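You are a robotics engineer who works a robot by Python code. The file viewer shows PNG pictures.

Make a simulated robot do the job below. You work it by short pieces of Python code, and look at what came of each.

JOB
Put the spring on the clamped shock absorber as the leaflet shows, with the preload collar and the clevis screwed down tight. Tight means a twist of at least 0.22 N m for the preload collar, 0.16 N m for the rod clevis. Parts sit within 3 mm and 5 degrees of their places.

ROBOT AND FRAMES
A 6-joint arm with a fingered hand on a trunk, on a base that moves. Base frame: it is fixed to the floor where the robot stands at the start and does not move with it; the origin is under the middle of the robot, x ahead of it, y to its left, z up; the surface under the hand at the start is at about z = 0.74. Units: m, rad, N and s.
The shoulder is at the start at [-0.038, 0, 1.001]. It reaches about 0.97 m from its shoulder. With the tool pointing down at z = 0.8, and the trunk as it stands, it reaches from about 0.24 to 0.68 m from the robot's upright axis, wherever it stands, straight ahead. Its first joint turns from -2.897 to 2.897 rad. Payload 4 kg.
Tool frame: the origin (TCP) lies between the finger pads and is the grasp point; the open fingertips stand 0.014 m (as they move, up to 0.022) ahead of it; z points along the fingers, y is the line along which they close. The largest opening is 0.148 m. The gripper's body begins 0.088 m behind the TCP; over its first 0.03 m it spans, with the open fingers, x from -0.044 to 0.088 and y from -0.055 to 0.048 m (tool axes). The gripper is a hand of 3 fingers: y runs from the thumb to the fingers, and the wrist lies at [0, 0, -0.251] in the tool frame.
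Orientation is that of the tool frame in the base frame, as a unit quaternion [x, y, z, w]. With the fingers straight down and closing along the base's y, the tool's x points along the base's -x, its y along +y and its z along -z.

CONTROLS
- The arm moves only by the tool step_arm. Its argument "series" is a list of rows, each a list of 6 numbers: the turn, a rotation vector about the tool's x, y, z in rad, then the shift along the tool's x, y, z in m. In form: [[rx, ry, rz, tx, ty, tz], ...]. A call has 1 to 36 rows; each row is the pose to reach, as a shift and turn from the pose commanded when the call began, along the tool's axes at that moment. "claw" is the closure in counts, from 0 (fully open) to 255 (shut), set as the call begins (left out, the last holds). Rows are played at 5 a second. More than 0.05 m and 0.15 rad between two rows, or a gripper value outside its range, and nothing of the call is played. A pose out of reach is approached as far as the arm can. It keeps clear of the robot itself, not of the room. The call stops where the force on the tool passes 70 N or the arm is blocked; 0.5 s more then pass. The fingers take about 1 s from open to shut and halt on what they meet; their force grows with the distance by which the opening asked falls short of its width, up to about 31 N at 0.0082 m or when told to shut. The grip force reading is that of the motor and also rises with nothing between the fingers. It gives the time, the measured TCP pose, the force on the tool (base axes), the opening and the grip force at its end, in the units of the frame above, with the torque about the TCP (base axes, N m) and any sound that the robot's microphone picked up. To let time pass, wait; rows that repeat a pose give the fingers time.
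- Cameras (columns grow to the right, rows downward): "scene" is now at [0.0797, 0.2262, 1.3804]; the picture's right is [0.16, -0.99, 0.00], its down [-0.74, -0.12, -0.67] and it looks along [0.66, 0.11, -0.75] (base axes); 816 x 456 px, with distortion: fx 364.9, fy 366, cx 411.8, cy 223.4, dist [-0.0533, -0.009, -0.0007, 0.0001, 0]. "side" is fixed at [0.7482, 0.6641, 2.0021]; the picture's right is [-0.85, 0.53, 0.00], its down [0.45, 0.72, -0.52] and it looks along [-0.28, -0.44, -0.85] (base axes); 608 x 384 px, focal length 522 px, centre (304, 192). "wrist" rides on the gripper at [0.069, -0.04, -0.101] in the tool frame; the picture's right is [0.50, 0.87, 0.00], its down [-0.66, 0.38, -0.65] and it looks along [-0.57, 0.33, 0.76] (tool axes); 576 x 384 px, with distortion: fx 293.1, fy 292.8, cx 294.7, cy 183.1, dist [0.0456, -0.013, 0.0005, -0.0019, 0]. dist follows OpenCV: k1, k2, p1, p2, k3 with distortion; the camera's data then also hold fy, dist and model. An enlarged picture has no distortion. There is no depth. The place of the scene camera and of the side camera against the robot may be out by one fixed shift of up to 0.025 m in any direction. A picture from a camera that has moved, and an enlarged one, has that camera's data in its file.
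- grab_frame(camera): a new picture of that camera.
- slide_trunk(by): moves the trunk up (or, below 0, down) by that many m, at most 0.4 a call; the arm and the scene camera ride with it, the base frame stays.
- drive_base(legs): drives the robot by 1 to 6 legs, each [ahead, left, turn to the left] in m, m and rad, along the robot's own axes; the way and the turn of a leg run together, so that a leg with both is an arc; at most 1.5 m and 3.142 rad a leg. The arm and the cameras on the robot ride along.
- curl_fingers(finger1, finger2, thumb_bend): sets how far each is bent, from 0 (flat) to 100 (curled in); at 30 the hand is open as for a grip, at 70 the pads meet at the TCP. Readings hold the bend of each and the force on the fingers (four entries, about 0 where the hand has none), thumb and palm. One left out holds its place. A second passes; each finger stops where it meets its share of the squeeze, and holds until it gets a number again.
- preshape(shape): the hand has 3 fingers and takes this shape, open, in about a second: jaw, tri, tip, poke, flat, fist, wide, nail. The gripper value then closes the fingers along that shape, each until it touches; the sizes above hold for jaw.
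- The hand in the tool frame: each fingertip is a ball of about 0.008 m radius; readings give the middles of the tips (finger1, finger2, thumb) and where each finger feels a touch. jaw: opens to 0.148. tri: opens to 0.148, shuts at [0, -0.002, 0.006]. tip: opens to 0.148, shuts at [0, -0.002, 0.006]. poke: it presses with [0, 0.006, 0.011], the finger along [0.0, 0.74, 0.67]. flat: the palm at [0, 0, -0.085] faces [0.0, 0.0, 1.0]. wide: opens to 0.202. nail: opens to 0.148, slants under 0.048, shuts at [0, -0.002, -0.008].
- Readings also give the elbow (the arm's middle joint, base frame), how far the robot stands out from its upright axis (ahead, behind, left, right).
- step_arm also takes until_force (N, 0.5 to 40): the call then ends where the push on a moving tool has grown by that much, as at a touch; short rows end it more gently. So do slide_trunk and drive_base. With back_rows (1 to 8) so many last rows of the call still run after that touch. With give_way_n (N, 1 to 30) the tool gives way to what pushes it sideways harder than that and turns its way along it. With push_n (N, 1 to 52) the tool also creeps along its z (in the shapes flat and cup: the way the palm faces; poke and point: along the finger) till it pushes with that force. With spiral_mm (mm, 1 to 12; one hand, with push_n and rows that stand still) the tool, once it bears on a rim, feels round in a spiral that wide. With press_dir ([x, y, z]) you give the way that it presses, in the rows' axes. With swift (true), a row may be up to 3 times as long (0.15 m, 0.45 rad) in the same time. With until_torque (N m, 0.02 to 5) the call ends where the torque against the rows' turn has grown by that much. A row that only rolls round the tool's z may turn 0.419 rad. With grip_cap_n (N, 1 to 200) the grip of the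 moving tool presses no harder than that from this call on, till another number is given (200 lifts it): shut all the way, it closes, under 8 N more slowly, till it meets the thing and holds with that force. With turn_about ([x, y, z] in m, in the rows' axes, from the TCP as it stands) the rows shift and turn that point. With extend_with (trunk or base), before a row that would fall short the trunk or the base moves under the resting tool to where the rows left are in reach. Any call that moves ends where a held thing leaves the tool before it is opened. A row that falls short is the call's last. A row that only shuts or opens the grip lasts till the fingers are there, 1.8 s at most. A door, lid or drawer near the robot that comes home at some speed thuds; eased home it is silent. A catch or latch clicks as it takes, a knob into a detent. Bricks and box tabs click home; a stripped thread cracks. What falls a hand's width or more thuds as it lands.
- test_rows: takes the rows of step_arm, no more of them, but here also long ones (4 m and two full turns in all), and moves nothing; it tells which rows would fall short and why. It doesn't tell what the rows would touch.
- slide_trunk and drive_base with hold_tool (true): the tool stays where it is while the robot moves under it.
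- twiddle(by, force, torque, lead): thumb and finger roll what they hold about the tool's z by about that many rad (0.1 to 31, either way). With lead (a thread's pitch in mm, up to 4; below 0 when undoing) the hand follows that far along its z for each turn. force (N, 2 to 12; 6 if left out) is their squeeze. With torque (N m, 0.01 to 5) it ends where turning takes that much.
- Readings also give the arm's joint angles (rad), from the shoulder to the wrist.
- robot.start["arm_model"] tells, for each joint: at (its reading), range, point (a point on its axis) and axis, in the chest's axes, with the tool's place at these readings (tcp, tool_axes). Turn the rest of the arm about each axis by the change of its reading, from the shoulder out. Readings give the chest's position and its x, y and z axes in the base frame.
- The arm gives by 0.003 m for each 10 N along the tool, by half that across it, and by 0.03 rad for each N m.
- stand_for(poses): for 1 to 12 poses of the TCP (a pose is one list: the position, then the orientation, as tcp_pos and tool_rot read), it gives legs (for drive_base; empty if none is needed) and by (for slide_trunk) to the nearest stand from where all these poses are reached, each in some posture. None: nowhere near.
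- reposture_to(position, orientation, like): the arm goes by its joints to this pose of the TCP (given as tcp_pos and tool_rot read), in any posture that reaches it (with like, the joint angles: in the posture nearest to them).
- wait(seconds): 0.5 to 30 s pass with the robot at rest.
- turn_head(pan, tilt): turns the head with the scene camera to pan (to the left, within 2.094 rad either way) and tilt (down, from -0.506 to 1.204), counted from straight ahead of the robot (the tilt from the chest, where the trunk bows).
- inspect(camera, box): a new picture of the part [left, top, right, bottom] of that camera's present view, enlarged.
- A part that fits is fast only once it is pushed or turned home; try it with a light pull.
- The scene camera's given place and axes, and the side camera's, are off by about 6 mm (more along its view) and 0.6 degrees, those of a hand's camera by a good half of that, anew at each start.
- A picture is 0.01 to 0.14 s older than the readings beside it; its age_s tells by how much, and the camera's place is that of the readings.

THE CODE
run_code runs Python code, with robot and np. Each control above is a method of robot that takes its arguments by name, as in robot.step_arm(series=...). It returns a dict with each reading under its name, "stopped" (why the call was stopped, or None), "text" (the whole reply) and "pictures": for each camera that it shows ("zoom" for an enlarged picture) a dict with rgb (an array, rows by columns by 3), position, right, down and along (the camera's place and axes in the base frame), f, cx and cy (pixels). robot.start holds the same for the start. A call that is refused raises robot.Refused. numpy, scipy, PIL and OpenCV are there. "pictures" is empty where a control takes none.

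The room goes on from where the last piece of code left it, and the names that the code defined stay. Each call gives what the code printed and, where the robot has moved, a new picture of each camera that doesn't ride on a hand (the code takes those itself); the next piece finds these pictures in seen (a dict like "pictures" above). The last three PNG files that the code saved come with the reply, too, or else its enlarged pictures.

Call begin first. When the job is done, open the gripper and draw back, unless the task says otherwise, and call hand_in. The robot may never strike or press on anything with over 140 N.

Request:
begin()

```text
The code runs in /workdir/runs/start0.
time_s: 0.0
tcp_pos: [0.3469, -0.0096, 1.12]
tool_rot: [0.0, 1.0, 0.0, 0.0]
ft_force: [0.5, -1.3, -0.3]
ft_torque: [0.0, 0.02, -0.01]
grip_width: 0.1479
grasp_force: 0.1
shape: jaw
bend: [30.0, 30.0, 30.0]
finger forces: [0.0, 0.1, 0.0, 0.0, 0.1, 0.1]
fingertips: [[0.0705, 0.041, 0.0069], [-0.0711, 0.0408, 0.0062], [-0.0004, -0.0819, 0.0061]]
joint angles: [0.031, -0.204, 0.0, 1.702, 0.007, 1.447, -1.602]
elbow: [-0.0004, -0.0013, 1.3764]
trunk travel left (down, up): [-0.15, 0.167]
robot x, y, heading: [0.0011, -0.0021, 0.003]
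stands out: [0.428, 0.316, 0.334, 0.26]
chest position: [-0.067, 0.0009, 1.0066]
chest axes: [[0.9806, 0.0, -0.196], [0.0, 1.0, 0.0], [0.196, 0.0, 0.9806]]
head pan, tilt: [0.164, 0.841]
at 0 s; pictures: scene, side
```

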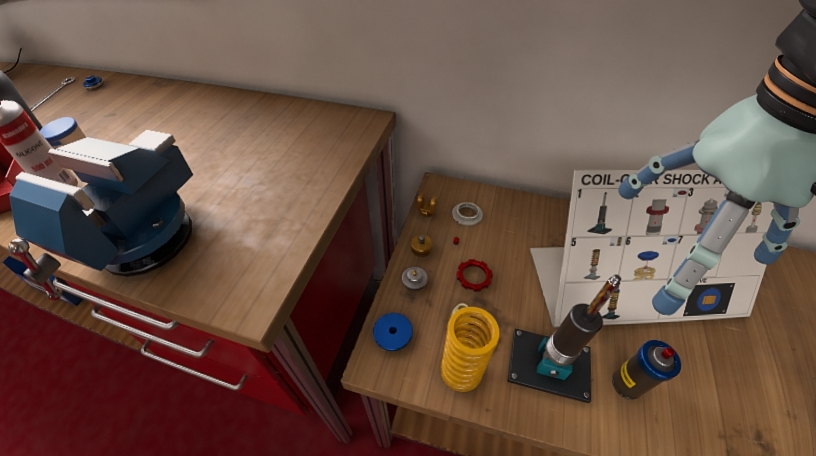

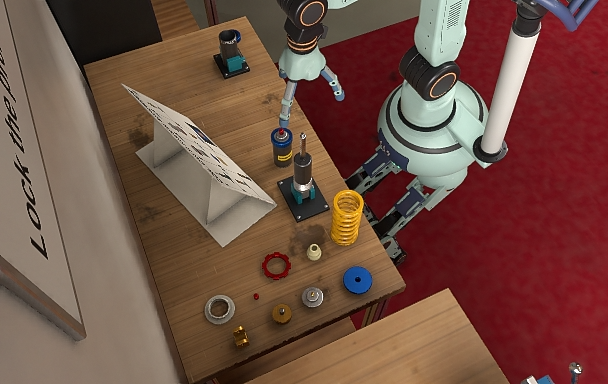

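```python
import json
from PIL import Image
print(robot.start.keys())
print(robot.start['arm_model'])
print({k:{a:b for a,b in v.items() if a!='rgb'} for k,v in robot.start['pictures'].items()})
r=robot.inspect(camera='scene', box=[550,160,790,340])
r=robot.inspect(camera='scene', box=[360,180,560,400])
r=robot.inspect(camera='side', box=[190,170,400,370])
print(r['text'])
```

```text
dict_keys(['stopped', 'text', 'time_s', 'tcp_pos', 'tool_rot', 'ft_force', 'ft_torque', 'grip_width', 'grasp_force', 'shape', 'bend', 'finger forces', 'fingertips', 'joint angles', 'elbow', 'trunk travel left (down, up)', 'robot x, y, heading', 'stands out', 'chest position', 'chest axes', 'head pan, tilt', 'pictures', 'arm_model'])
{'at': [0.03194, -0.20368, 0.0, 1.701, 0.00611, 1.44688, -1.60274], 'range': [[-2.86234, 2.86234], [-1.46608, 2.05949], [0.0, 0.0], [0.03491, 2.56563], [-2.86234, 2.86234], [-2.00713, 2.00713], [-3.00197, 3.00197]], 'point': [[0.03, 0.0, -0.1675], [0.03, 0.0, 0.0], [0.0073, 0.0007, 0.11], [-0.0085, 0.0012, 0.3744], [0.099, -0.0022, 0.4204], [0.3332, -0.0097, 0.4376], [0.347, -0.0097, 0.369]], 'axis': [[0.0, 0.0, -1.0], [0.0319, 0.9995, 0.0], [0.0, 0.0, 0.0], [0.0319, 0.9995, 0.0], [0.9968, -0.0319, 0.0734], [0.0315, 0.9995, 0.0061], [0.1962, -0.0001, -0.9806]], 'slides': [False, False, False, False, False, False, False], 'tcp': [0.3824, -0.0097, 0.1918], 'tool_axes': [[-0.9806, 0.0001, -0.1962], [0.0002, 1.0, -0.0001], [0.1962, -0.0001, -0.9806]]}
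{'scene': {'position': array([0.0797, 0.2262, 1.3804]), 'right': array([ 0.1627, -0.9867,  0.    ]), 'down': array([-0.7353, -0.1212, -0.6668]), 'along': array([ 0.658 ,  0.1085, -0.7452]), 'f': 364.9, 'cx': 411.8, 'cy': 223.4, 'fy': 366.0, 'dist': array([-0.0533, -0.009 , -0.0007,  0.0001,  0.    ]), 'model': 'radial', 'age_s': 0.113}, 'wrist': {'position': array([ 0.2766, -0.0497,  1.2191]), 'right': array([-0.4991,  0.8666, -0.0009]), 'down': array([0.6557, 0.3783, 0.6534]), 'along': array([ 0.5665,  0.3255, -0.757 ]), 'f': 293.1, 'cx': 294.7, 'cy': 183.1, 'fy': 292.8, 'dist': array([ 0.0456, -0.013 ,  0.0005, -0.0019,  0.    ]), 'model': 'radial', 'age_s': 0.119}, 'side': {'position': array([0.7482, 0.6641, 2.0021]), 'right': array([-0.8486,  0.529 ,  0.    ]), 'down': array([ 0.4506,  0.7227, -0.5241]), 'along': array([-0.2773, -0.4447, -0.8517]), 'f': 522.5, 'cx': 304.0, 'cy': 192.0, 'age_s': 0.108}}
1.92 times; it has an f, cx and cy of its own
at 0 s; pictures: 002_zoom.png, 003_zoom.png, 004_zoom.png
```

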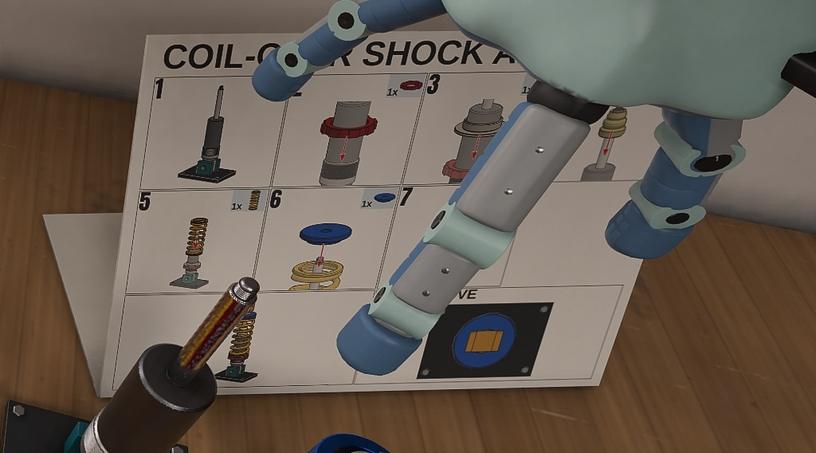

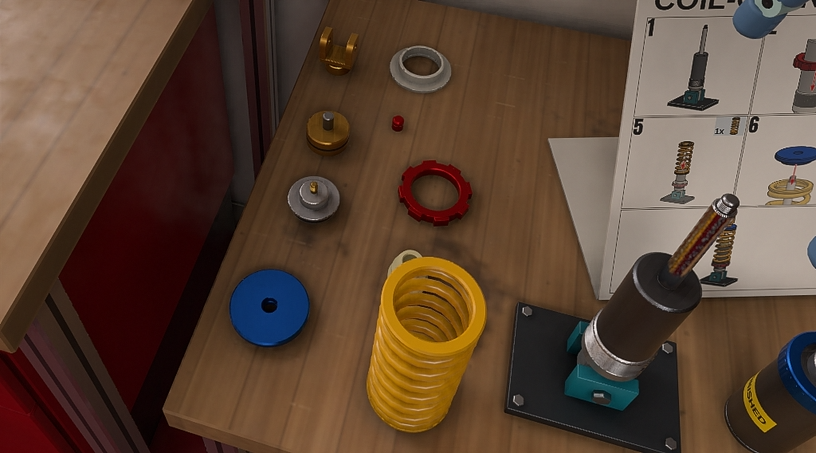

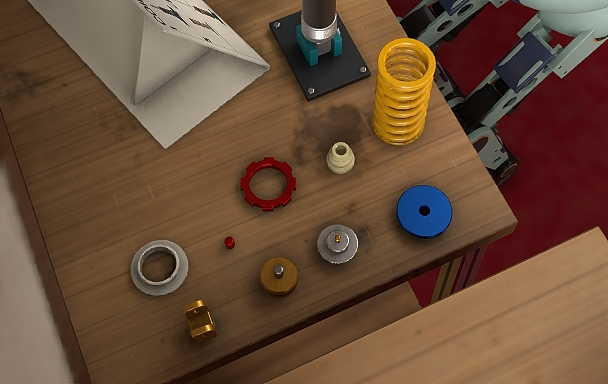

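```python
from scipy.spatial.transform import Rotation as Rot
import cv2
S={'last':robot.start}
def upd(r):
    if 'tcp_pos' in r: S['last']=r
    return r
def pose():
    r=S['last']; return np.array(r['tcp_pos'],float), Rot.from_quat(r['tool_rot'])
def show(r,extra=()):
    print('t',r.get('time_s'),'stop:',r.get('stopped'),'| p',r['tcp_pos'],'q',r['tool_rot'],'F',r['ft_force'],'T',r['ft_torque'],'w',r['grip_width'],'gf',r['grasp_force'])
    for e in extra: print('  ',e,r.get(e))
S['cmd']=(np.array([0.3469,-0.0096,1.12]),Rot.from_quat([0,1,0,0]))
def rows_to(p0,R0,p1,R1,step=0.03,rstep=0.12):
    dp=R0.inv().apply(np.array(p1)-p0); rv=(R0.inv()*R1).as_rotvec()
    n=max(1,int(np.ceil(max(np.linalg.norm(dp)/step,np.linalg.norm(rv)/rstep))))
    return [list(map(float,np.r_[rv*i/n,dp*i/n])) for i in range(1,n+1)]
def save(pic,name,scale=1):
    im=Image.fromarray(np.asarray(pic['rgb']).astype(np.uint8))
    if scale!=1: im=im.resize((int(im.width*scale),int(im.height*scale)),Image.LANCZOS)
    im.save(name)
r=robot.grab_frame(camera='wrist'); save(r['pictures']['wrist'],'w0.png',1.5)
p,R=pose()
rows=rows_to(p,R,p+np.array([-0.02,-0.2,0.04]),R)
r=upd(robot.step_arm(series=rows)); print(r['text'])
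r=robot.inspect(camera='scene', box=[550,160,790,340]); save(r['pictures']['zoom'],'z1.png',1.5)
```

```text
time_s: 1.9
tcp_pos: [0.3257, -0.2088, 1.1595]
tool_rot: [0.0, 1.0, 0.002, 0.001]
ft_force: [1.0, 0.1, -0.5]
ft_torque: [0.02, 0.0, -0.01]
grip_width: 0.1479
grasp_force: 0.1
shape: jaw
bend: [30.0, 30.0, 30.0]
finger forces: [0.1, 0.1, 0.1, 0.0, 0.0, 0.0]
fingertips: [[0.0705, 0.041, 0.0069], [-0.0711, 0.0408, 0.0062], [-0.0004, -0.0819, 0.0061]]
joint angles: [0.649, -0.068, 0.0, 1.464, 0.122, 1.588, -2.21]
elbow: [0.0465, -0.0089, 1.3689]
joints allow a turn about the tool's z of: [5.061, -0.698]
trunk travel left (down, up): [-0.15, 0.167]
robot x, y, heading: [0.0011, -0.0021, 0.003]
stands out: [0.408, 0.316, 0.334, 0.3]
chest position: [-0.0671, 0.001, 1.0066]
chest axes: [[0.9806, 0.0, -0.196], [0.0, 1.0, -0.0001], [0.196, 0.0001, 0.9806]]
head pan, tilt: [0.164, 0.841]
at 2 s; pictures: scene, side, w0.png, z1.png
```

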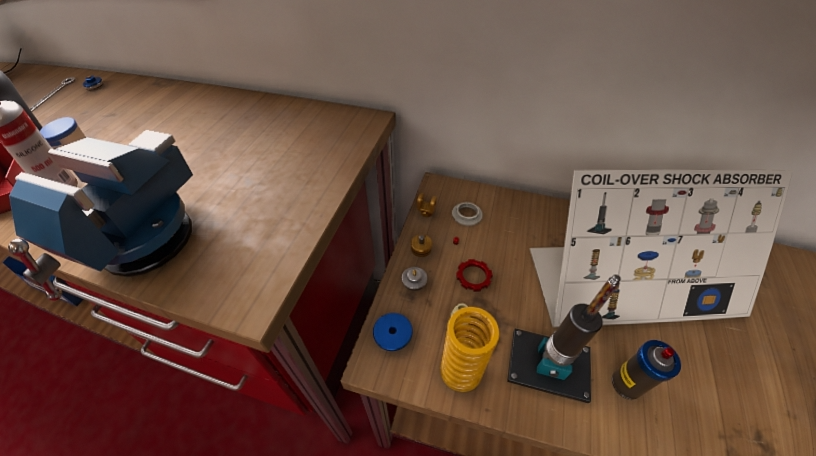

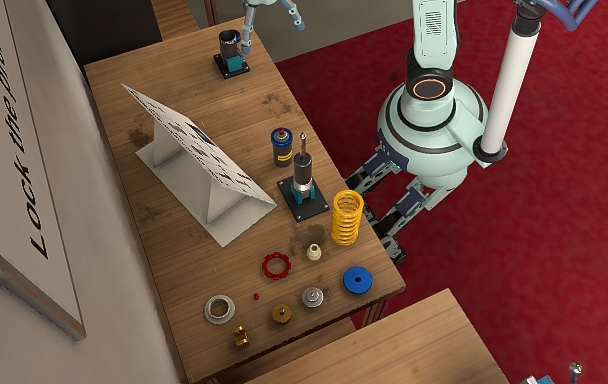

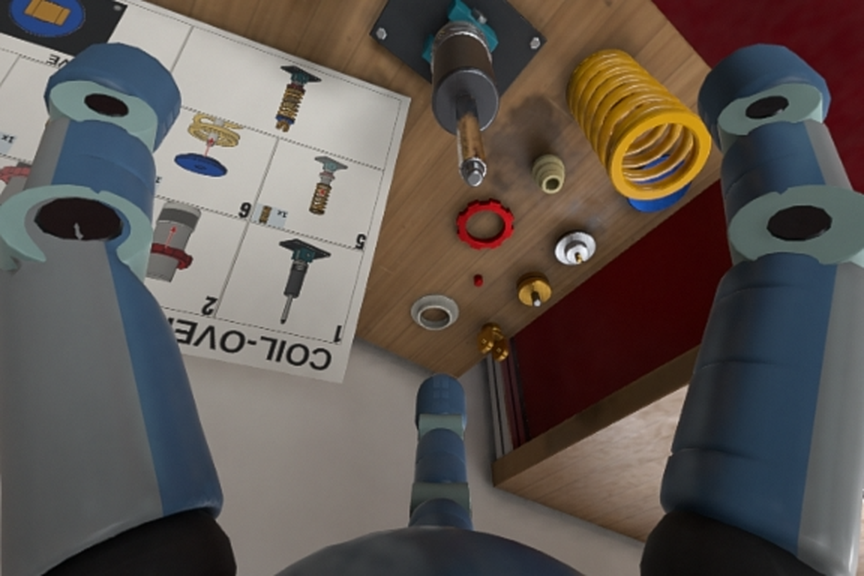

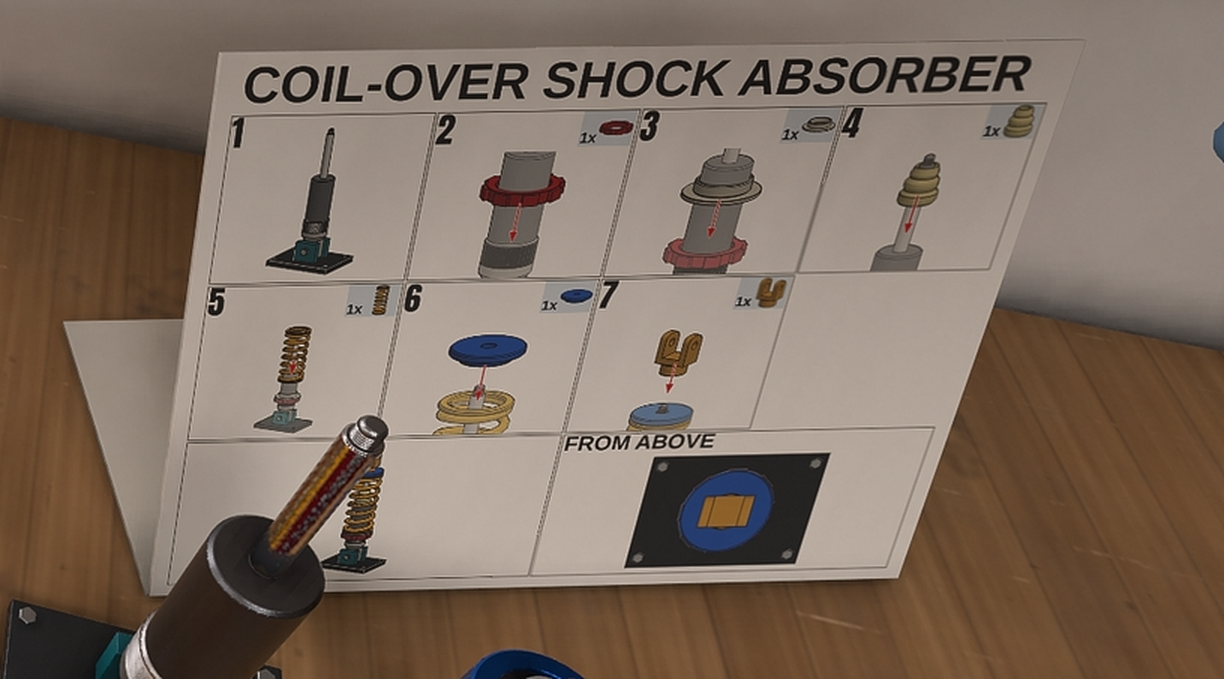

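```python
for i,b in enumerate([[625,180,745,245],[700,180,790,240],[610,230,735,285]]):
    r=robot.inspect(camera='scene', box=b); save(r['pictures']['zoom'],f'z{i}.png',1.5)
```

```text
at 2 s; pictures: z0.png, z1.png, z2.png
```

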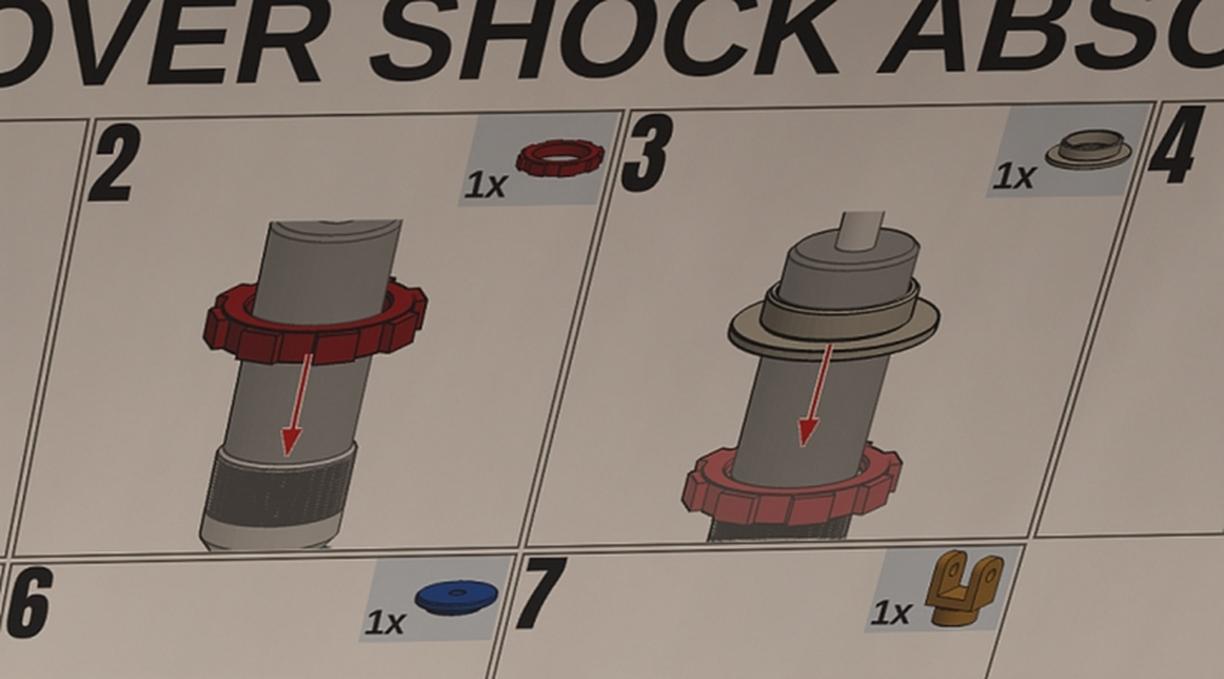

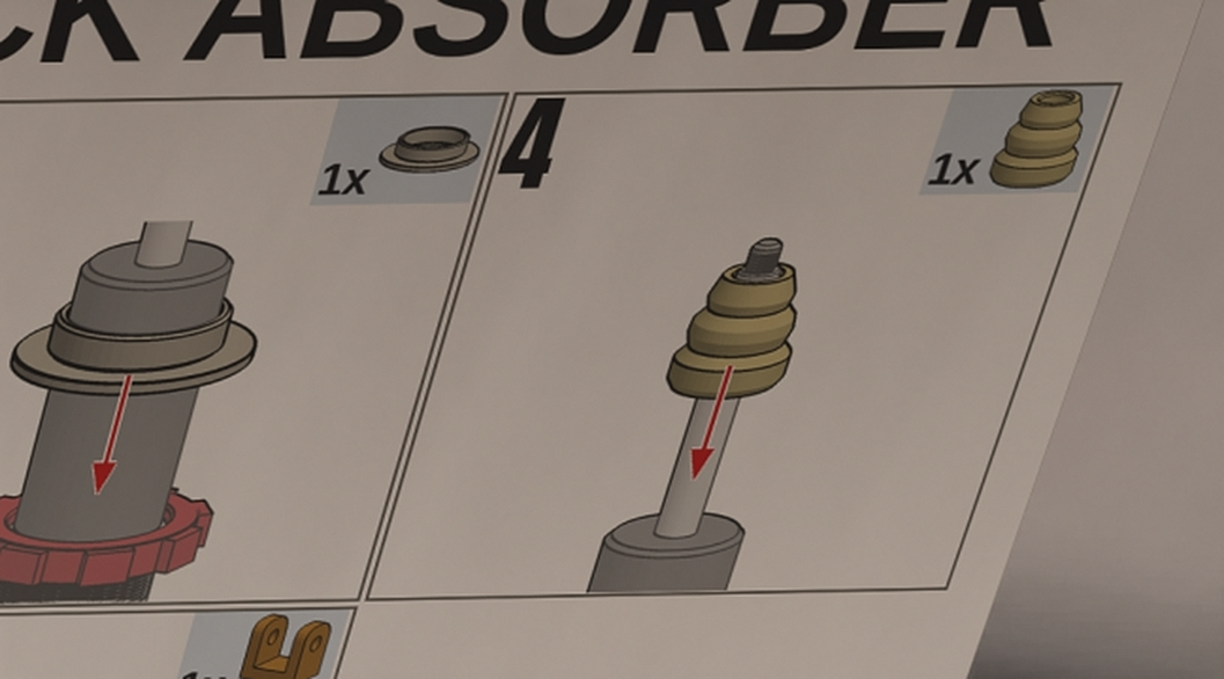

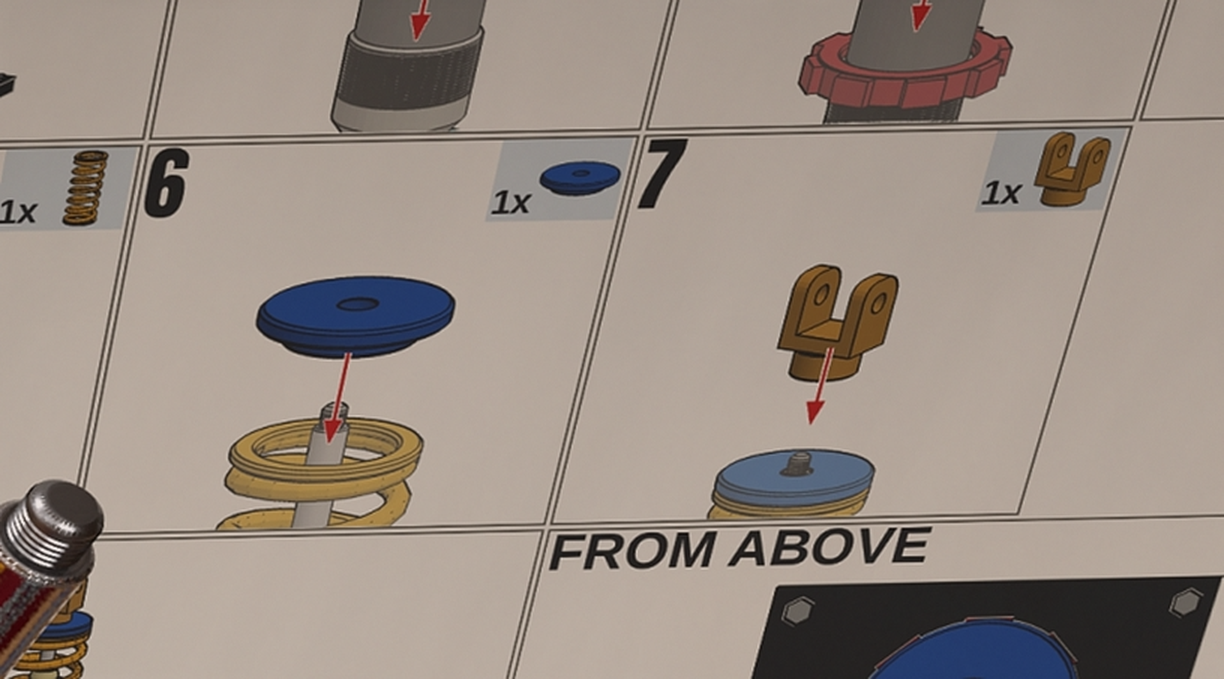

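```python
Z={}
def zoom(cam,box,name,scale=1.5):
    r=robot.inspect(camera=cam, box=box); p=r['pictures']['zoom']; Z[name]=p; save(p,name+'.png',scale)
    print(name,{a:(np.round(b,4).tolist() if not isinstance(b,str) else b) for a,b in p.items() if a!='rgb'}, p['rgb'].shape)
    return p
zoom('scene',[490,265,650,410],'a')
zoom('side',[260,120,350,230],'b',2)
zoom('scene',[660,270,745,325],'c',1)
```

```text
a {'position': [0.0797, 0.2263, 1.3804], 'right': [0.1627, -0.9867, 0.0001], 'down': [-0.7352, -0.1213, -0.6669], 'along': [0.658, 0.1084, -0.7452], 'f': 1075.1, 'cx': -75.5, 'cy': -122.7, 'age_s': 0.107} (453, 816, 3)
b {'position': [0.7482, 0.6641, 2.0021], 'right': [-0.8486, 0.529, 0.0], 'down': [0.4506, 0.7227, -0.5241], 'along': [-0.2773, -0.4447, -0.8517], 'f': 1823.9, 'cx': 300.5, 'cy': 251.3, 'age_s': 0.136} (384, 608, 3)
c {'position': [0.0797, 0.2263, 1.3804], 'right': [0.1627, -0.9867, 0.0001], 'down': [-0.7352, -0.1213, -0.6669], 'along': [0.658, 0.1084, -0.7452], 'f': 2719.7, 'cx': -1873.9, 'cy': -358.0, 'age_s': 0.107} (453, 816, 3)
at 2 s; pictures: a.png, b.png, c.png
```

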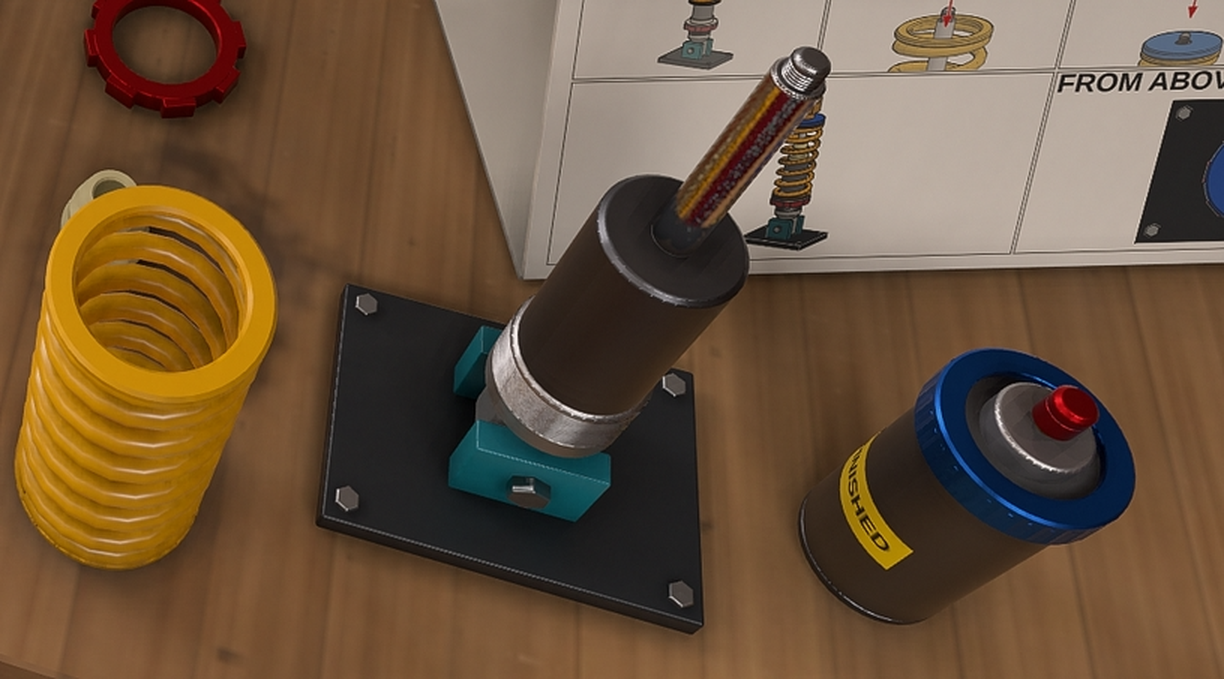

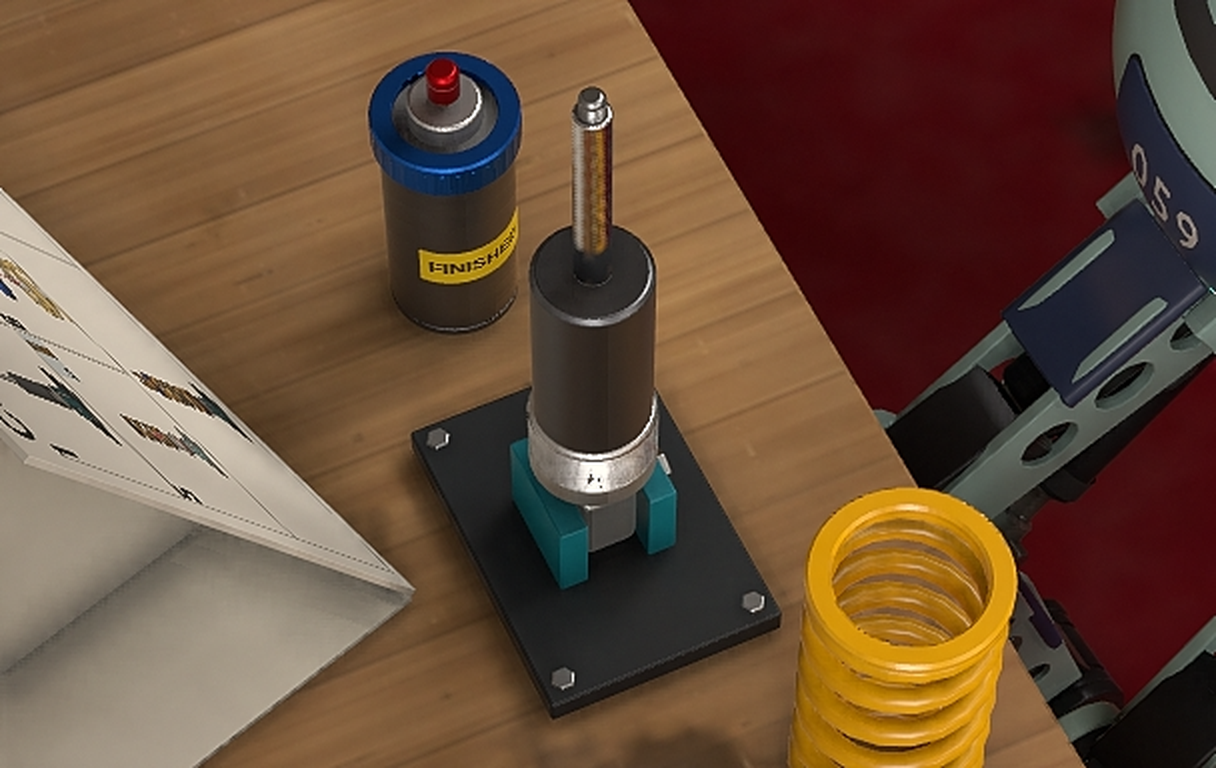

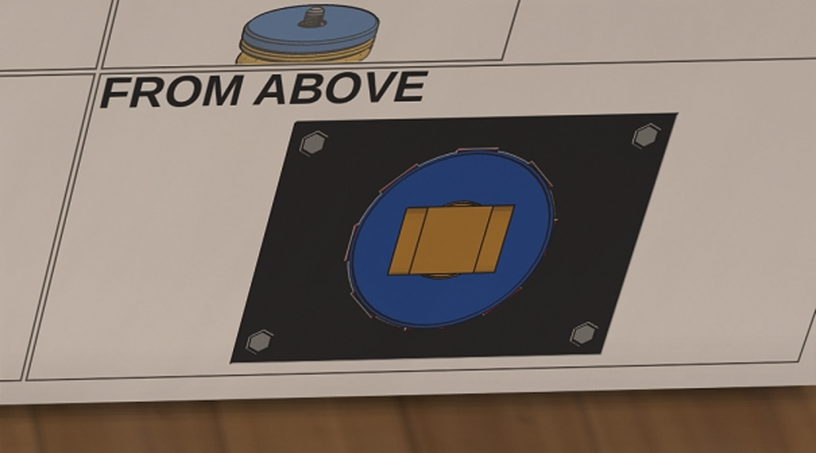

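```python
def Kd(c):
    K=np.array([[c['f'],0,c['cx']],[0,c.get('fy',c['f']),c['cy']],[0,0,1.]])
    d=np.array(c['dist'],float) if 'dist' in c and c['dist'] is not None else np.zeros(5)
    return K,d
def Rc(c):
    M=np.array([c['right'],c['down'],c['along']],float).T
    U,_,Vt=np.linalg.svd(M); return U@Vt
def ray(c,u,v,s=1):
    K,d=Kd(c)
    u=(u+0.5)/s-0.5; v=(v+0.5)/s-0.5
    x=cv2.undistortPoints(np.array([[[u,v]]],float),K,d)[0,0]
    w=Rc(c)@np.array([x[0],x[1],1.]); return np.array(c['position'],float),w/np.linalg.norm(w)
def atz(c,u,v,z,s=1):
    o,w=ray(c,u,v,s); return o+w*(z-o[2])/w[2]
def tri(rays):
    A=np.zeros((3,3));b=np.zeros(3)
    for o,w in rays:
        M=np.eye(3)-np.outer(w,w);A+=M;b+=M@o
    P=np.linalg.solve(A,b)
    return P,[round(float(np.linalg.norm(np.cross(P-o,w))),4) for o,w in rays]
def proj(c,P,s=1):
    K,d=Kd(c); P=np.atleast_2d(P)
    X=(P-np.array(c['position']))@Rc(c)
    uv,_=cv2.projectPoints(X.astype(float),np.zeros(3),np.zeros(3),K,d)
    return (uv[:,0]+0.5)*s-0.5
np.set_printoptions(precision=4,suppress=True)
a,b=Z['a'],Z['b']
for n,pa,pb in [('tip',(812,62),(592,97)),('bodytop',(677,238),(593,272)),('bolt fl',(366,303),(563,677)),('bolt nl',(346,497),(753,601)),('bolt fr',(674,383),(438,438)),('springtop',(161,290),(911,577)),('res',(1073,405),(442,68))]:
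    print(n,tri([ray(a,*pa,1.5),ray(b,*pb,2)]))
sc=robot.start['pictures']['scene'];sd=robot.start['pictures']['side'];w0=robot.start['pictures']['wrist']
for n,pa,pb,pw in [('collar',(475,273),(276,265),(485,222)),('seat',(467,211),(219,307),(434,314)),('blue',(392,330),(358,279),None),('clevis',(426,205),(240,335),(493,343)),('bump',(461,307),(314,247),(550,180)),('tip',(616,279),(303,135),(475,179))]:
    rs=[ray(sc,*pa),ray(sd,*pb)]
    print(n,tri(rs), tri(rs+[ray(w0,*pw,1.5)]) if pw else '')
```

```text
tip (array([0.349 , 0.0222, 1.0266]), [0.0046, 0.0046])
bodytop (array([0.3495, 0.0226, 0.9279]), [0.0033, 0.0033])
bolt fl (array([0.3982, 0.0785, 0.7608]), [0.003, 0.003])
bolt nl (array([0.3177, 0.0894, 0.7629]), [0.0025, 0.0025])
bolt fr (array([ 0.3839, -0.0405,  0.7614]), [0.0038, 0.0038])
springtop (array([0.3162, 0.1771, 0.9081]), [0.0017, 0.0017])
res (array([ 0.3348, -0.1099,  0.8891]), [0.0061, 0.0061])
collar (array([0.5199, 0.1646, 0.7546]), [0.0023, 0.0023]) (array([0.5224, 0.1607, 0.748 ]), [0.0056, 0.0032, 0.0053])
seat (array([0.6952, 0.1898, 0.755 ]), [0.005, 0.005]) (array([0.6988, 0.1858, 0.7502]), [0.0083, 0.0036, 0.0065])
blue (array([0.3651, 0.3088, 0.7626]), [0.0008, 0.0008]) 
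clevis (array([0.6839, 0.2854, 0.7716]), [0.0069, 0.0069]) (array([0.6872, 0.2834, 0.7711]), [0.0098, 0.0048, 0.0064])
bump (array([0.418 , 0.1881, 0.7892]), [0.0036, 0.0036]) (array([0.4219, 0.1823, 0.7778]), [0.0085, 0.0059, 0.0086])
tip (array([0.3489, 0.0229, 1.024 ]), [0.0039, 0.0039]) (array([0.3533, 0.0201, 1.023 ]), [0.0064, 0.0051, 0.0078])
at 2 s; pictures: none, as the robot has not moved
```

```python
KIN={}
for b in [0,10,20,30,40,50,55,60,65,70]:
    r=upd(robot.curl_fingers(finger1=b,finger2=b,thumb_bend=b)); KIN[b]=r['fingertips']; print(b,r['bend'],r['fingertips'],r['grip_width'],r['finger forces'])
r=upd(robot.curl_fingers(finger1=40,finger2=40,thumb_bend=70))
for b in [80,90,100]:
    r=upd(robot.curl_fingers(thumb_bend=b)); print(b,r['bend'],r['fingertips'],r['grip_width'],r['finger forces'])
print(r['text'])
r=robot.grab_frame(camera='wrist'); save(r['pictures']['wrist'],'w0.png',1.5)
```

```text
0 [2.0, 2.0, 0.0] [[0.0966, 0.0561, -0.014], [-0.0967, 0.0557, -0.0136], [-0.0002, -0.1112, -0.015]] 0.1786 [0.1, 0.0, 0.1, 0.1, 0.0, 0.1]
10 [10.0, 10.0, 9.0] [[0.0917, 0.0519, -0.0071], [-0.0907, 0.0524, -0.0071], [0.0005, -0.1041, -0.0079]] 0.1658 [0.0, 0.0, 0.0, 0.1, 0.0, 0.1]
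20 [20.0, 20.0, 10.0] [[0.0811, 0.0469, -0.0004], [-0.0812, 0.0471, -0.0004], [0.0002, -0.093, -0.0002]] 0.1463 [0.1, 0.0, 0.0, 0.0, 0.0, 0.0]
30 [30.0, 30.0, 30.0] [[0.0714, 0.0405, 0.0057], [-0.0709, 0.0409, 0.0056], [-0.0003, -0.0818, 0.0053]] 0.1274 [0.0, 0.0, 0.0, 0.0, 0.1, 0.1]
40 [40.0, 40.0, 37.0] [[0.0549, 0.0321, 0.0061], [-0.0562, 0.0316, 0.0059], [-0.0006, -0.0659, 0.0061]] 0.097 [0.0, 0.1, 0.0, 0.0, 0.1, 0.0]
50 [49.0, 50.0, 50.0] [[0.04, 0.0232, 0.0054], [-0.0395, 0.0228, 0.0061], [-0.0002, -0.0463, 0.0055]] 0.0644 [0.1, 0.0, 0.0, 0.0, 0.0, 0.0]
55 [55.0, 55.0, 56.0] [[0.0308, 0.018, 0.0056], [-0.031, 0.0178, 0.006], [-0.0002, -0.0357, 0.0056]] 0.0474 [0.0, 0.0, 0.0, 0.0, 0.0, 0.0]
60 [60.0, 60.0, 60.0] [[0.0228, 0.0133, 0.0065], [-0.0226, 0.0127, 0.0055], [0.0007, -0.0268, 0.0061]] 0.0313 [0.0, 0.0, 0.1, 0.1, 0.1, 0.0]
65 [65.0, 65.0, 66.0] [[0.0146, 0.0083, 0.0056], [-0.0145, 0.0087, 0.0059], [0.0003, -0.017, 0.006]] 0.0145 [0.0, 0.0, 0.0, 0.1, 0.1, 0.1]
70 [69.0, 69.0, 70.0] [[0.0078, 0.0056, 0.0066], [-0.008, 0.0038, 0.007], [-0.0003, -0.0095, 0.0062]] 0.0003 [0.1, 0.1, 0.1, 0.1, 0.0, 0.1]
80 [40.0, 40.0, 82.0] [[0.0538, 0.0321, 0.0063], [-0.0555, 0.0313, 0.0064], [-0.0004, 0.0101, -0.0072]] 0.0452 [0.0, 0.0, 0.0, 0.1, 0.1, 0.1]
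90 [40.0, 40.0, 93.0] [[0.0538, 0.0321, 0.0063], [-0.0555, 0.0313, 0.0064], [-0.0003, 0.0219, -0.0245]] 0.0482 [0.0, 0.0, 0.0, 0.0, 0.0, 0.0]
100 [40.0, 40.0, 100.0] [[0.0538, 0.0321, 0.0063], [-0.0555, 0.0313, 0.0064], [-0.0005, 0.0273, -0.0425]] 0.0578 [0.0, 0.0, 0.0, 0.1, 0.1, 0.0]
time_s: 15.6
tcp_pos: [0.3258, -0.2085, 1.1596]
tool_rot: [-0.001, 1.0, -0.001, 0.001]
ft_force: [0.1, 0.5, 0.2]
mean force: [0.04, -0.17, 0.0]
ft_torque: [0.03, -0.02, -0.02]
grip_width: 0.0578
grasp_force: 0.1
shape: fingers
bend: [40.0, 40.0, 100.0]
finger forces: [0.0, 0.0, 0.0, 0.1, 0.1, 0.0]
fingertips: [[0.0538, 0.0321, 0.0063], [-0.0555, 0.0313, 0.0064], [-0.0005, 0.0273, -0.0425]]
joint angles: [0.648, -0.07, 0.0, 1.466, 0.119, 1.587, -2.206]
elbow: [0.0429, -0.0083, 1.3672]
trunk travel left (down, up): [-0.15, 0.167]
robot x, y, heading: [0.0011, -0.0021, 0.003]
stands out: [0.401, 0.316, 0.334, 0.268]
chest position: [-0.067, 0.0009, 1.0066]
chest axes: [[0.9806, 0.0, -0.196], [0.0, 1.0, 0.0], [0.196, 0.0, 0.9806]]
head pan, tilt: [0.164, 0.841]
at 16 s; pictures: scene, side, w0.png
```

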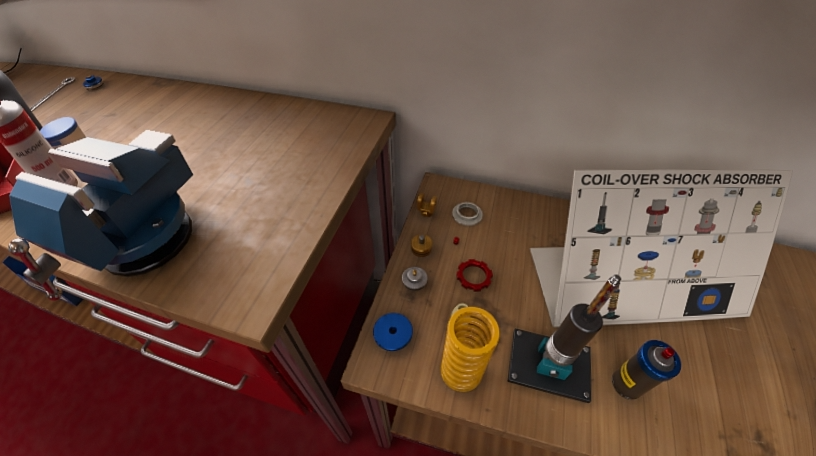

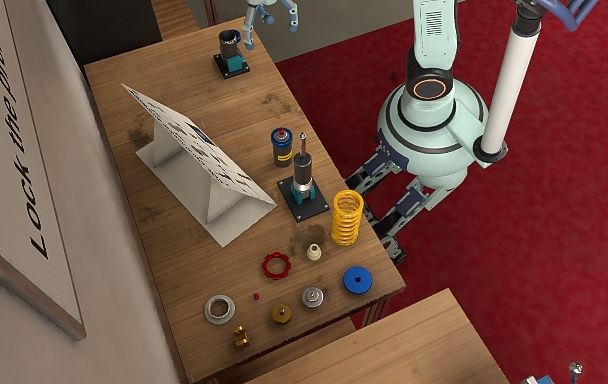

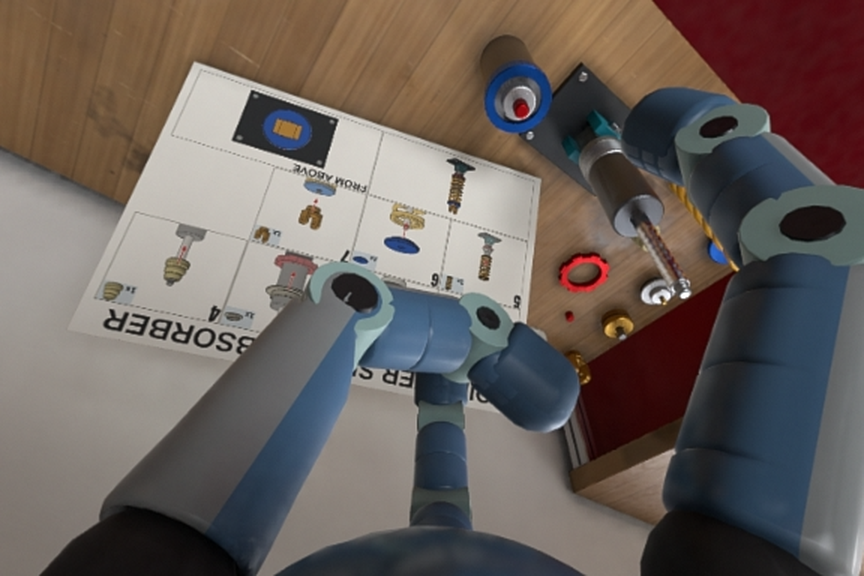

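```python
r=upd(robot.turn_head(pan=-1.0,tilt=0.5))
r=upd(robot.curl_fingers(finger1=49,finger2=49,thumb_bend=100))
c=robot.grab_frame(camera='scene')['pictures']['scene']
p,R=pose(); uv=proj(c,p+np.array([0,0,0.08]))[0]; print(uv)
zoom('scene',[int(uv[0]-150),int(uv[1]-110),int(uv[0]+150),int(uv[1]+110)],'a')
r=upd(robot.curl_fingers(finger1=49,finger2=49,thumb_bend=49))
zoom('scene',[int(uv[0]-150),int(uv[1]-110),int(uv[0]+150),int(uv[1]+110)],'b')
r=upd(robot.curl_fingers(finger1=49,finger2=49,thumb_bend=0))
zoom('scene',[int(uv[0]-150),int(uv[1]-110),int(uv[0]+150),int(uv[1]+110)],'c')
```

```text
[361.608  187.8192]
a {'position': [0.0458, 0.1107, 1.418], 'right': [-0.8407, -0.5415, 0.0], 'down': [-0.259, 0.4021, -0.8782], 'along': [0.4755, -0.7383, -0.4783], 'f': 733.8, 'cx': 514.5, 'cy': 301.6, 'age_s': 0.136} (453, 816, 3)
b {'position': [0.0458, 0.1107, 1.418], 'right': [-0.8407, -0.5415, 0.0], 'down': [-0.259, 0.4021, -0.8782], 'along': [0.4755, -0.7383, -0.4783], 'f': 733.8, 'cx': 514.5, 'cy': 301.6, 'age_s': 0.115} (453, 816, 3)
c {'position': [0.0458, 0.1107, 1.418], 'right': [-0.8407, -0.5415, 0.0], 'down': [-0.259, 0.4021, -0.8782], 'along': [0.4755, -0.7383, -0.4783], 'f': 733.8, 'cx': 514.5, 'cy': 301.6, 'age_s': 0.111} (453, 816, 3)
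at 21 s; pictures: scene, side, a.png, b.png, c.png
```

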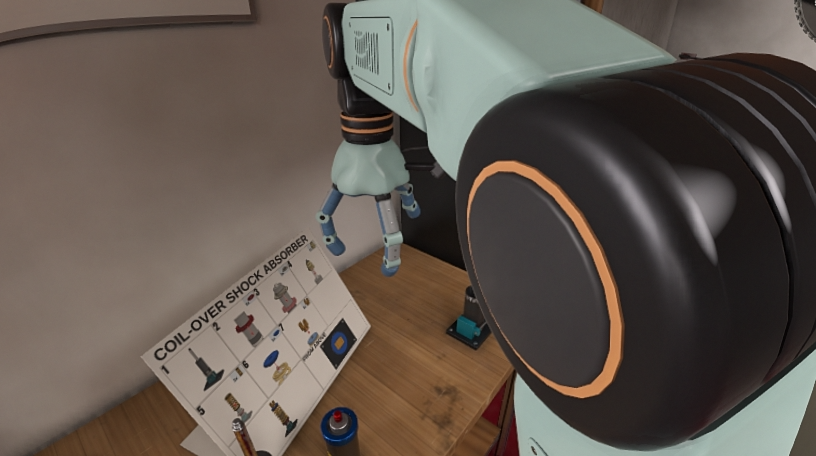

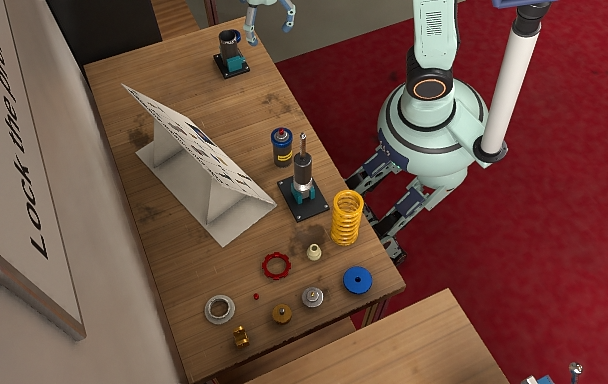

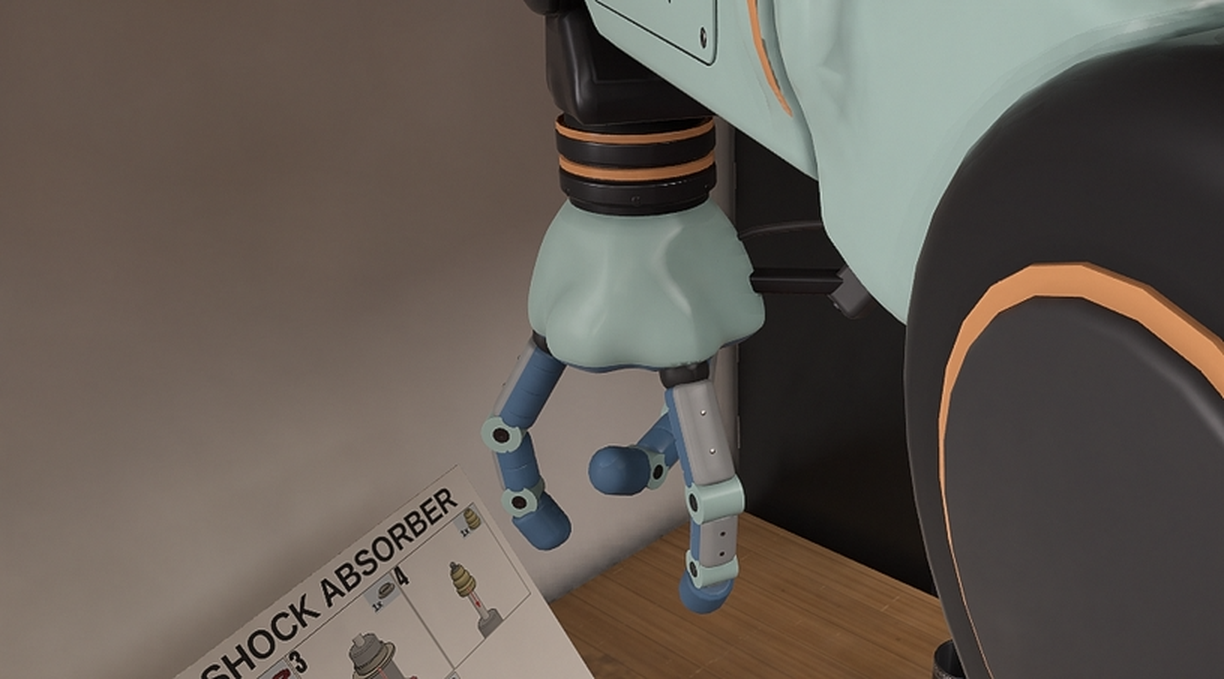

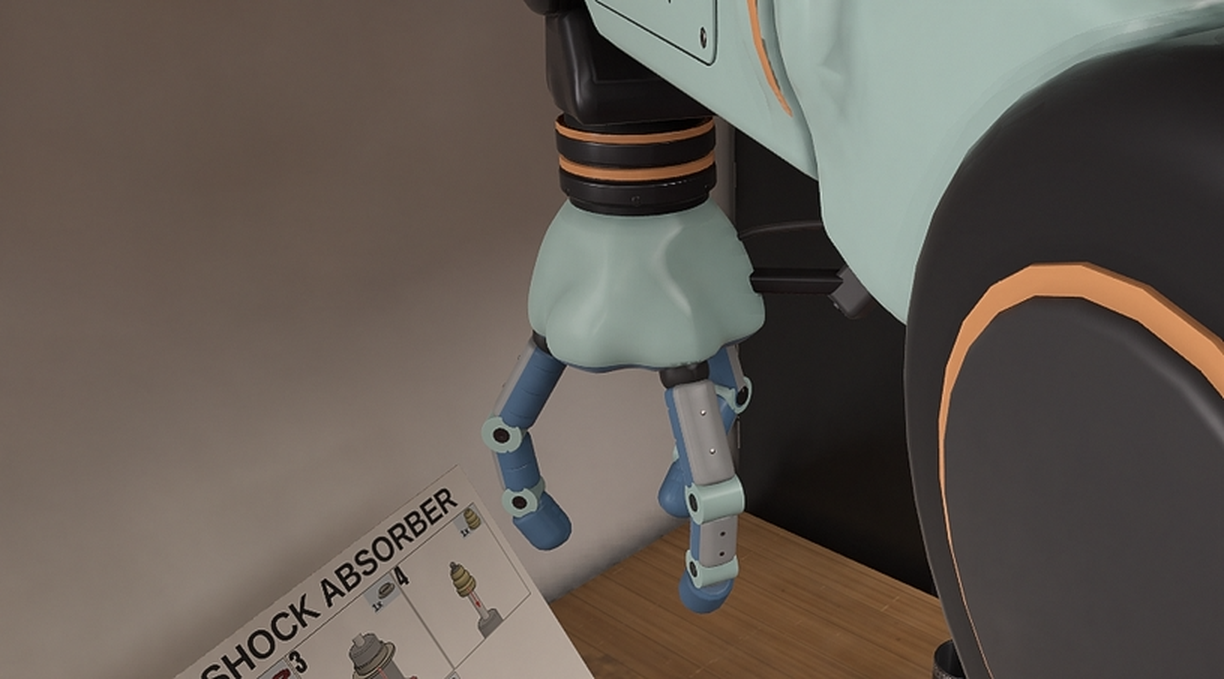

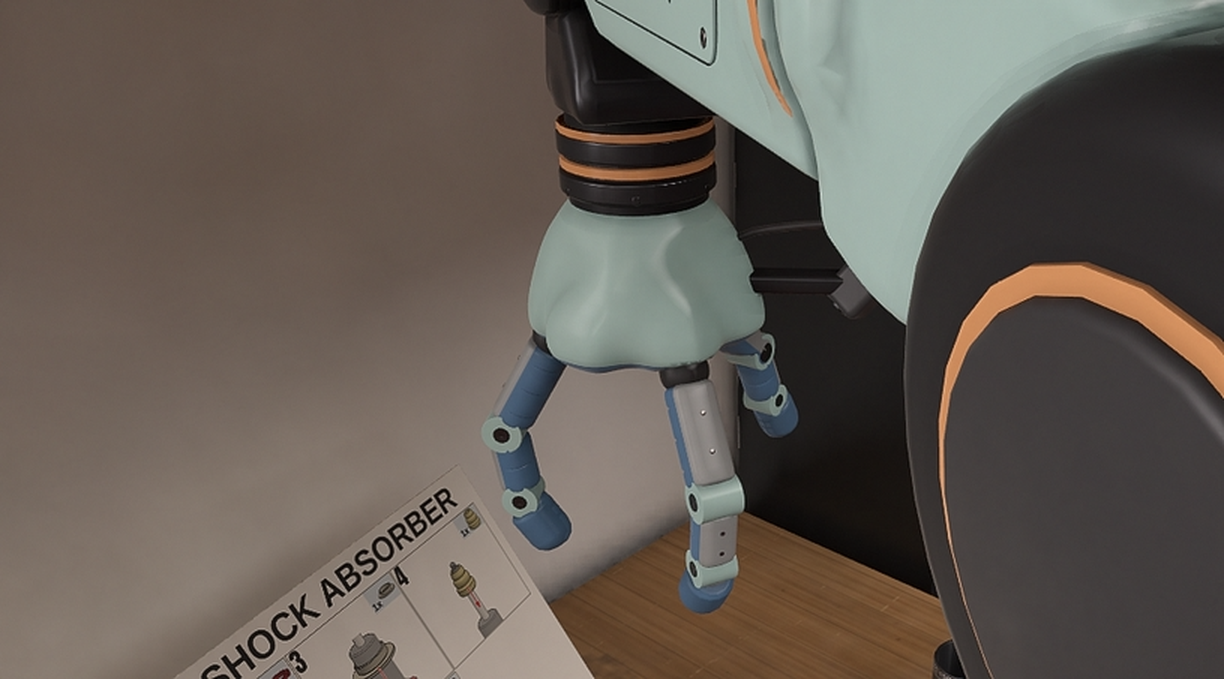

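```python
def Rtilt(phi,th):
    phi=np.radians(phi);th=np.radians(th)
    d=np.array([np.cos(phi),np.sin(phi),0]);up=np.array([0,0,1.])
    z=np.sin(th)*d-np.cos(th)*up; y=np.cos(th)*d+np.sin(th)*up
    return Rot.from_matrix(np.array([np.cross(y,z),y,z]).T)
def go(p1,R1=None,step=0.03,rstep=0.12,test=True,verbose=True,**kw):
    p0,R0=pose()
    if R1 is None: R1=R0
    rows=rows_to(p0,R0,p1,R1,step,rstep)
    assert len(rows)<=36,len(rows)
    if test:
        t=robot.test_rows(series=rows); S['test']=t
        if not okrows(t): print('TEST:',t['text']); raise RuntimeError('unreachable')
    r=upd(robot.step_arm(series=rows,**kw))
    if verbose: show(r)
    return r
p0,R0=pose()
t=robot.test_rows(series=rows_to(p0,R0,[0.35,-0.05,1.10],Rtilt(90,0))); print({k:v for k,v in t.items()})
t=robot.test_rows(series=rows_to(p0,R0,[0.70,0.28,0.76],Rtilt(0,0),0.2,0.5)); print({k:v for k,v in t.items()})
```

```text
{'stopped': None, 'text': 'every row is in reach\nfingertips at the last pose, as now bent (base frame): [[0.309, -0.027, 1.095], [0.391, -0.027, 1.095], [0.35, -0.155, 1.107]]', 'every row is in reach': '', 'fingertips at the last pose, as now bent (base frame)': [[0.309, -0.027, 1.095], [0.391, -0.027, 1.095], [0.35, -0.155, 1.107]], 'pictures': {}}
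{'stopped': None, 'text': 'would fall short: row 4 (row 4: the arm is stretched; short by 0.095 m and 0.192 rad; no clear posture reaches the last pose from here; it does with the base 0.2 m ahead and 0.0 to the left; it does with the tool turned by [0.0, -0.524, 0.0] rad about the base axes; with extend_with the robot looks for a place from which the rows are in reach)\nfingertips at the last pose, as now bent (base frame): [[0.724, 0.32, 0.755], [0.724, 0.238, 0.754], [0.596, 0.279, 0.768]]', 'would fall short': 'row 4 (row 4: the arm is stretched; short by 0.095 m and 0.192 rad; no clear posture reaches the last pose from here; it does with the base 0.2 m ahead and 0.0 to the left; it does with the tool turned by [0.0, -0.524, 0.0] rad about the base axes; with extend_with the robot looks for a place from which the rows are in reach)', 'fingertips at the last pose, as now bent (base frame)': [[0.724, 0.32, 0.755], [0.724, 0.238, 0.754], [0.596, 0.279, 0.768]], 'pictures': {}}
at 21 s; pictures: scene, side
```

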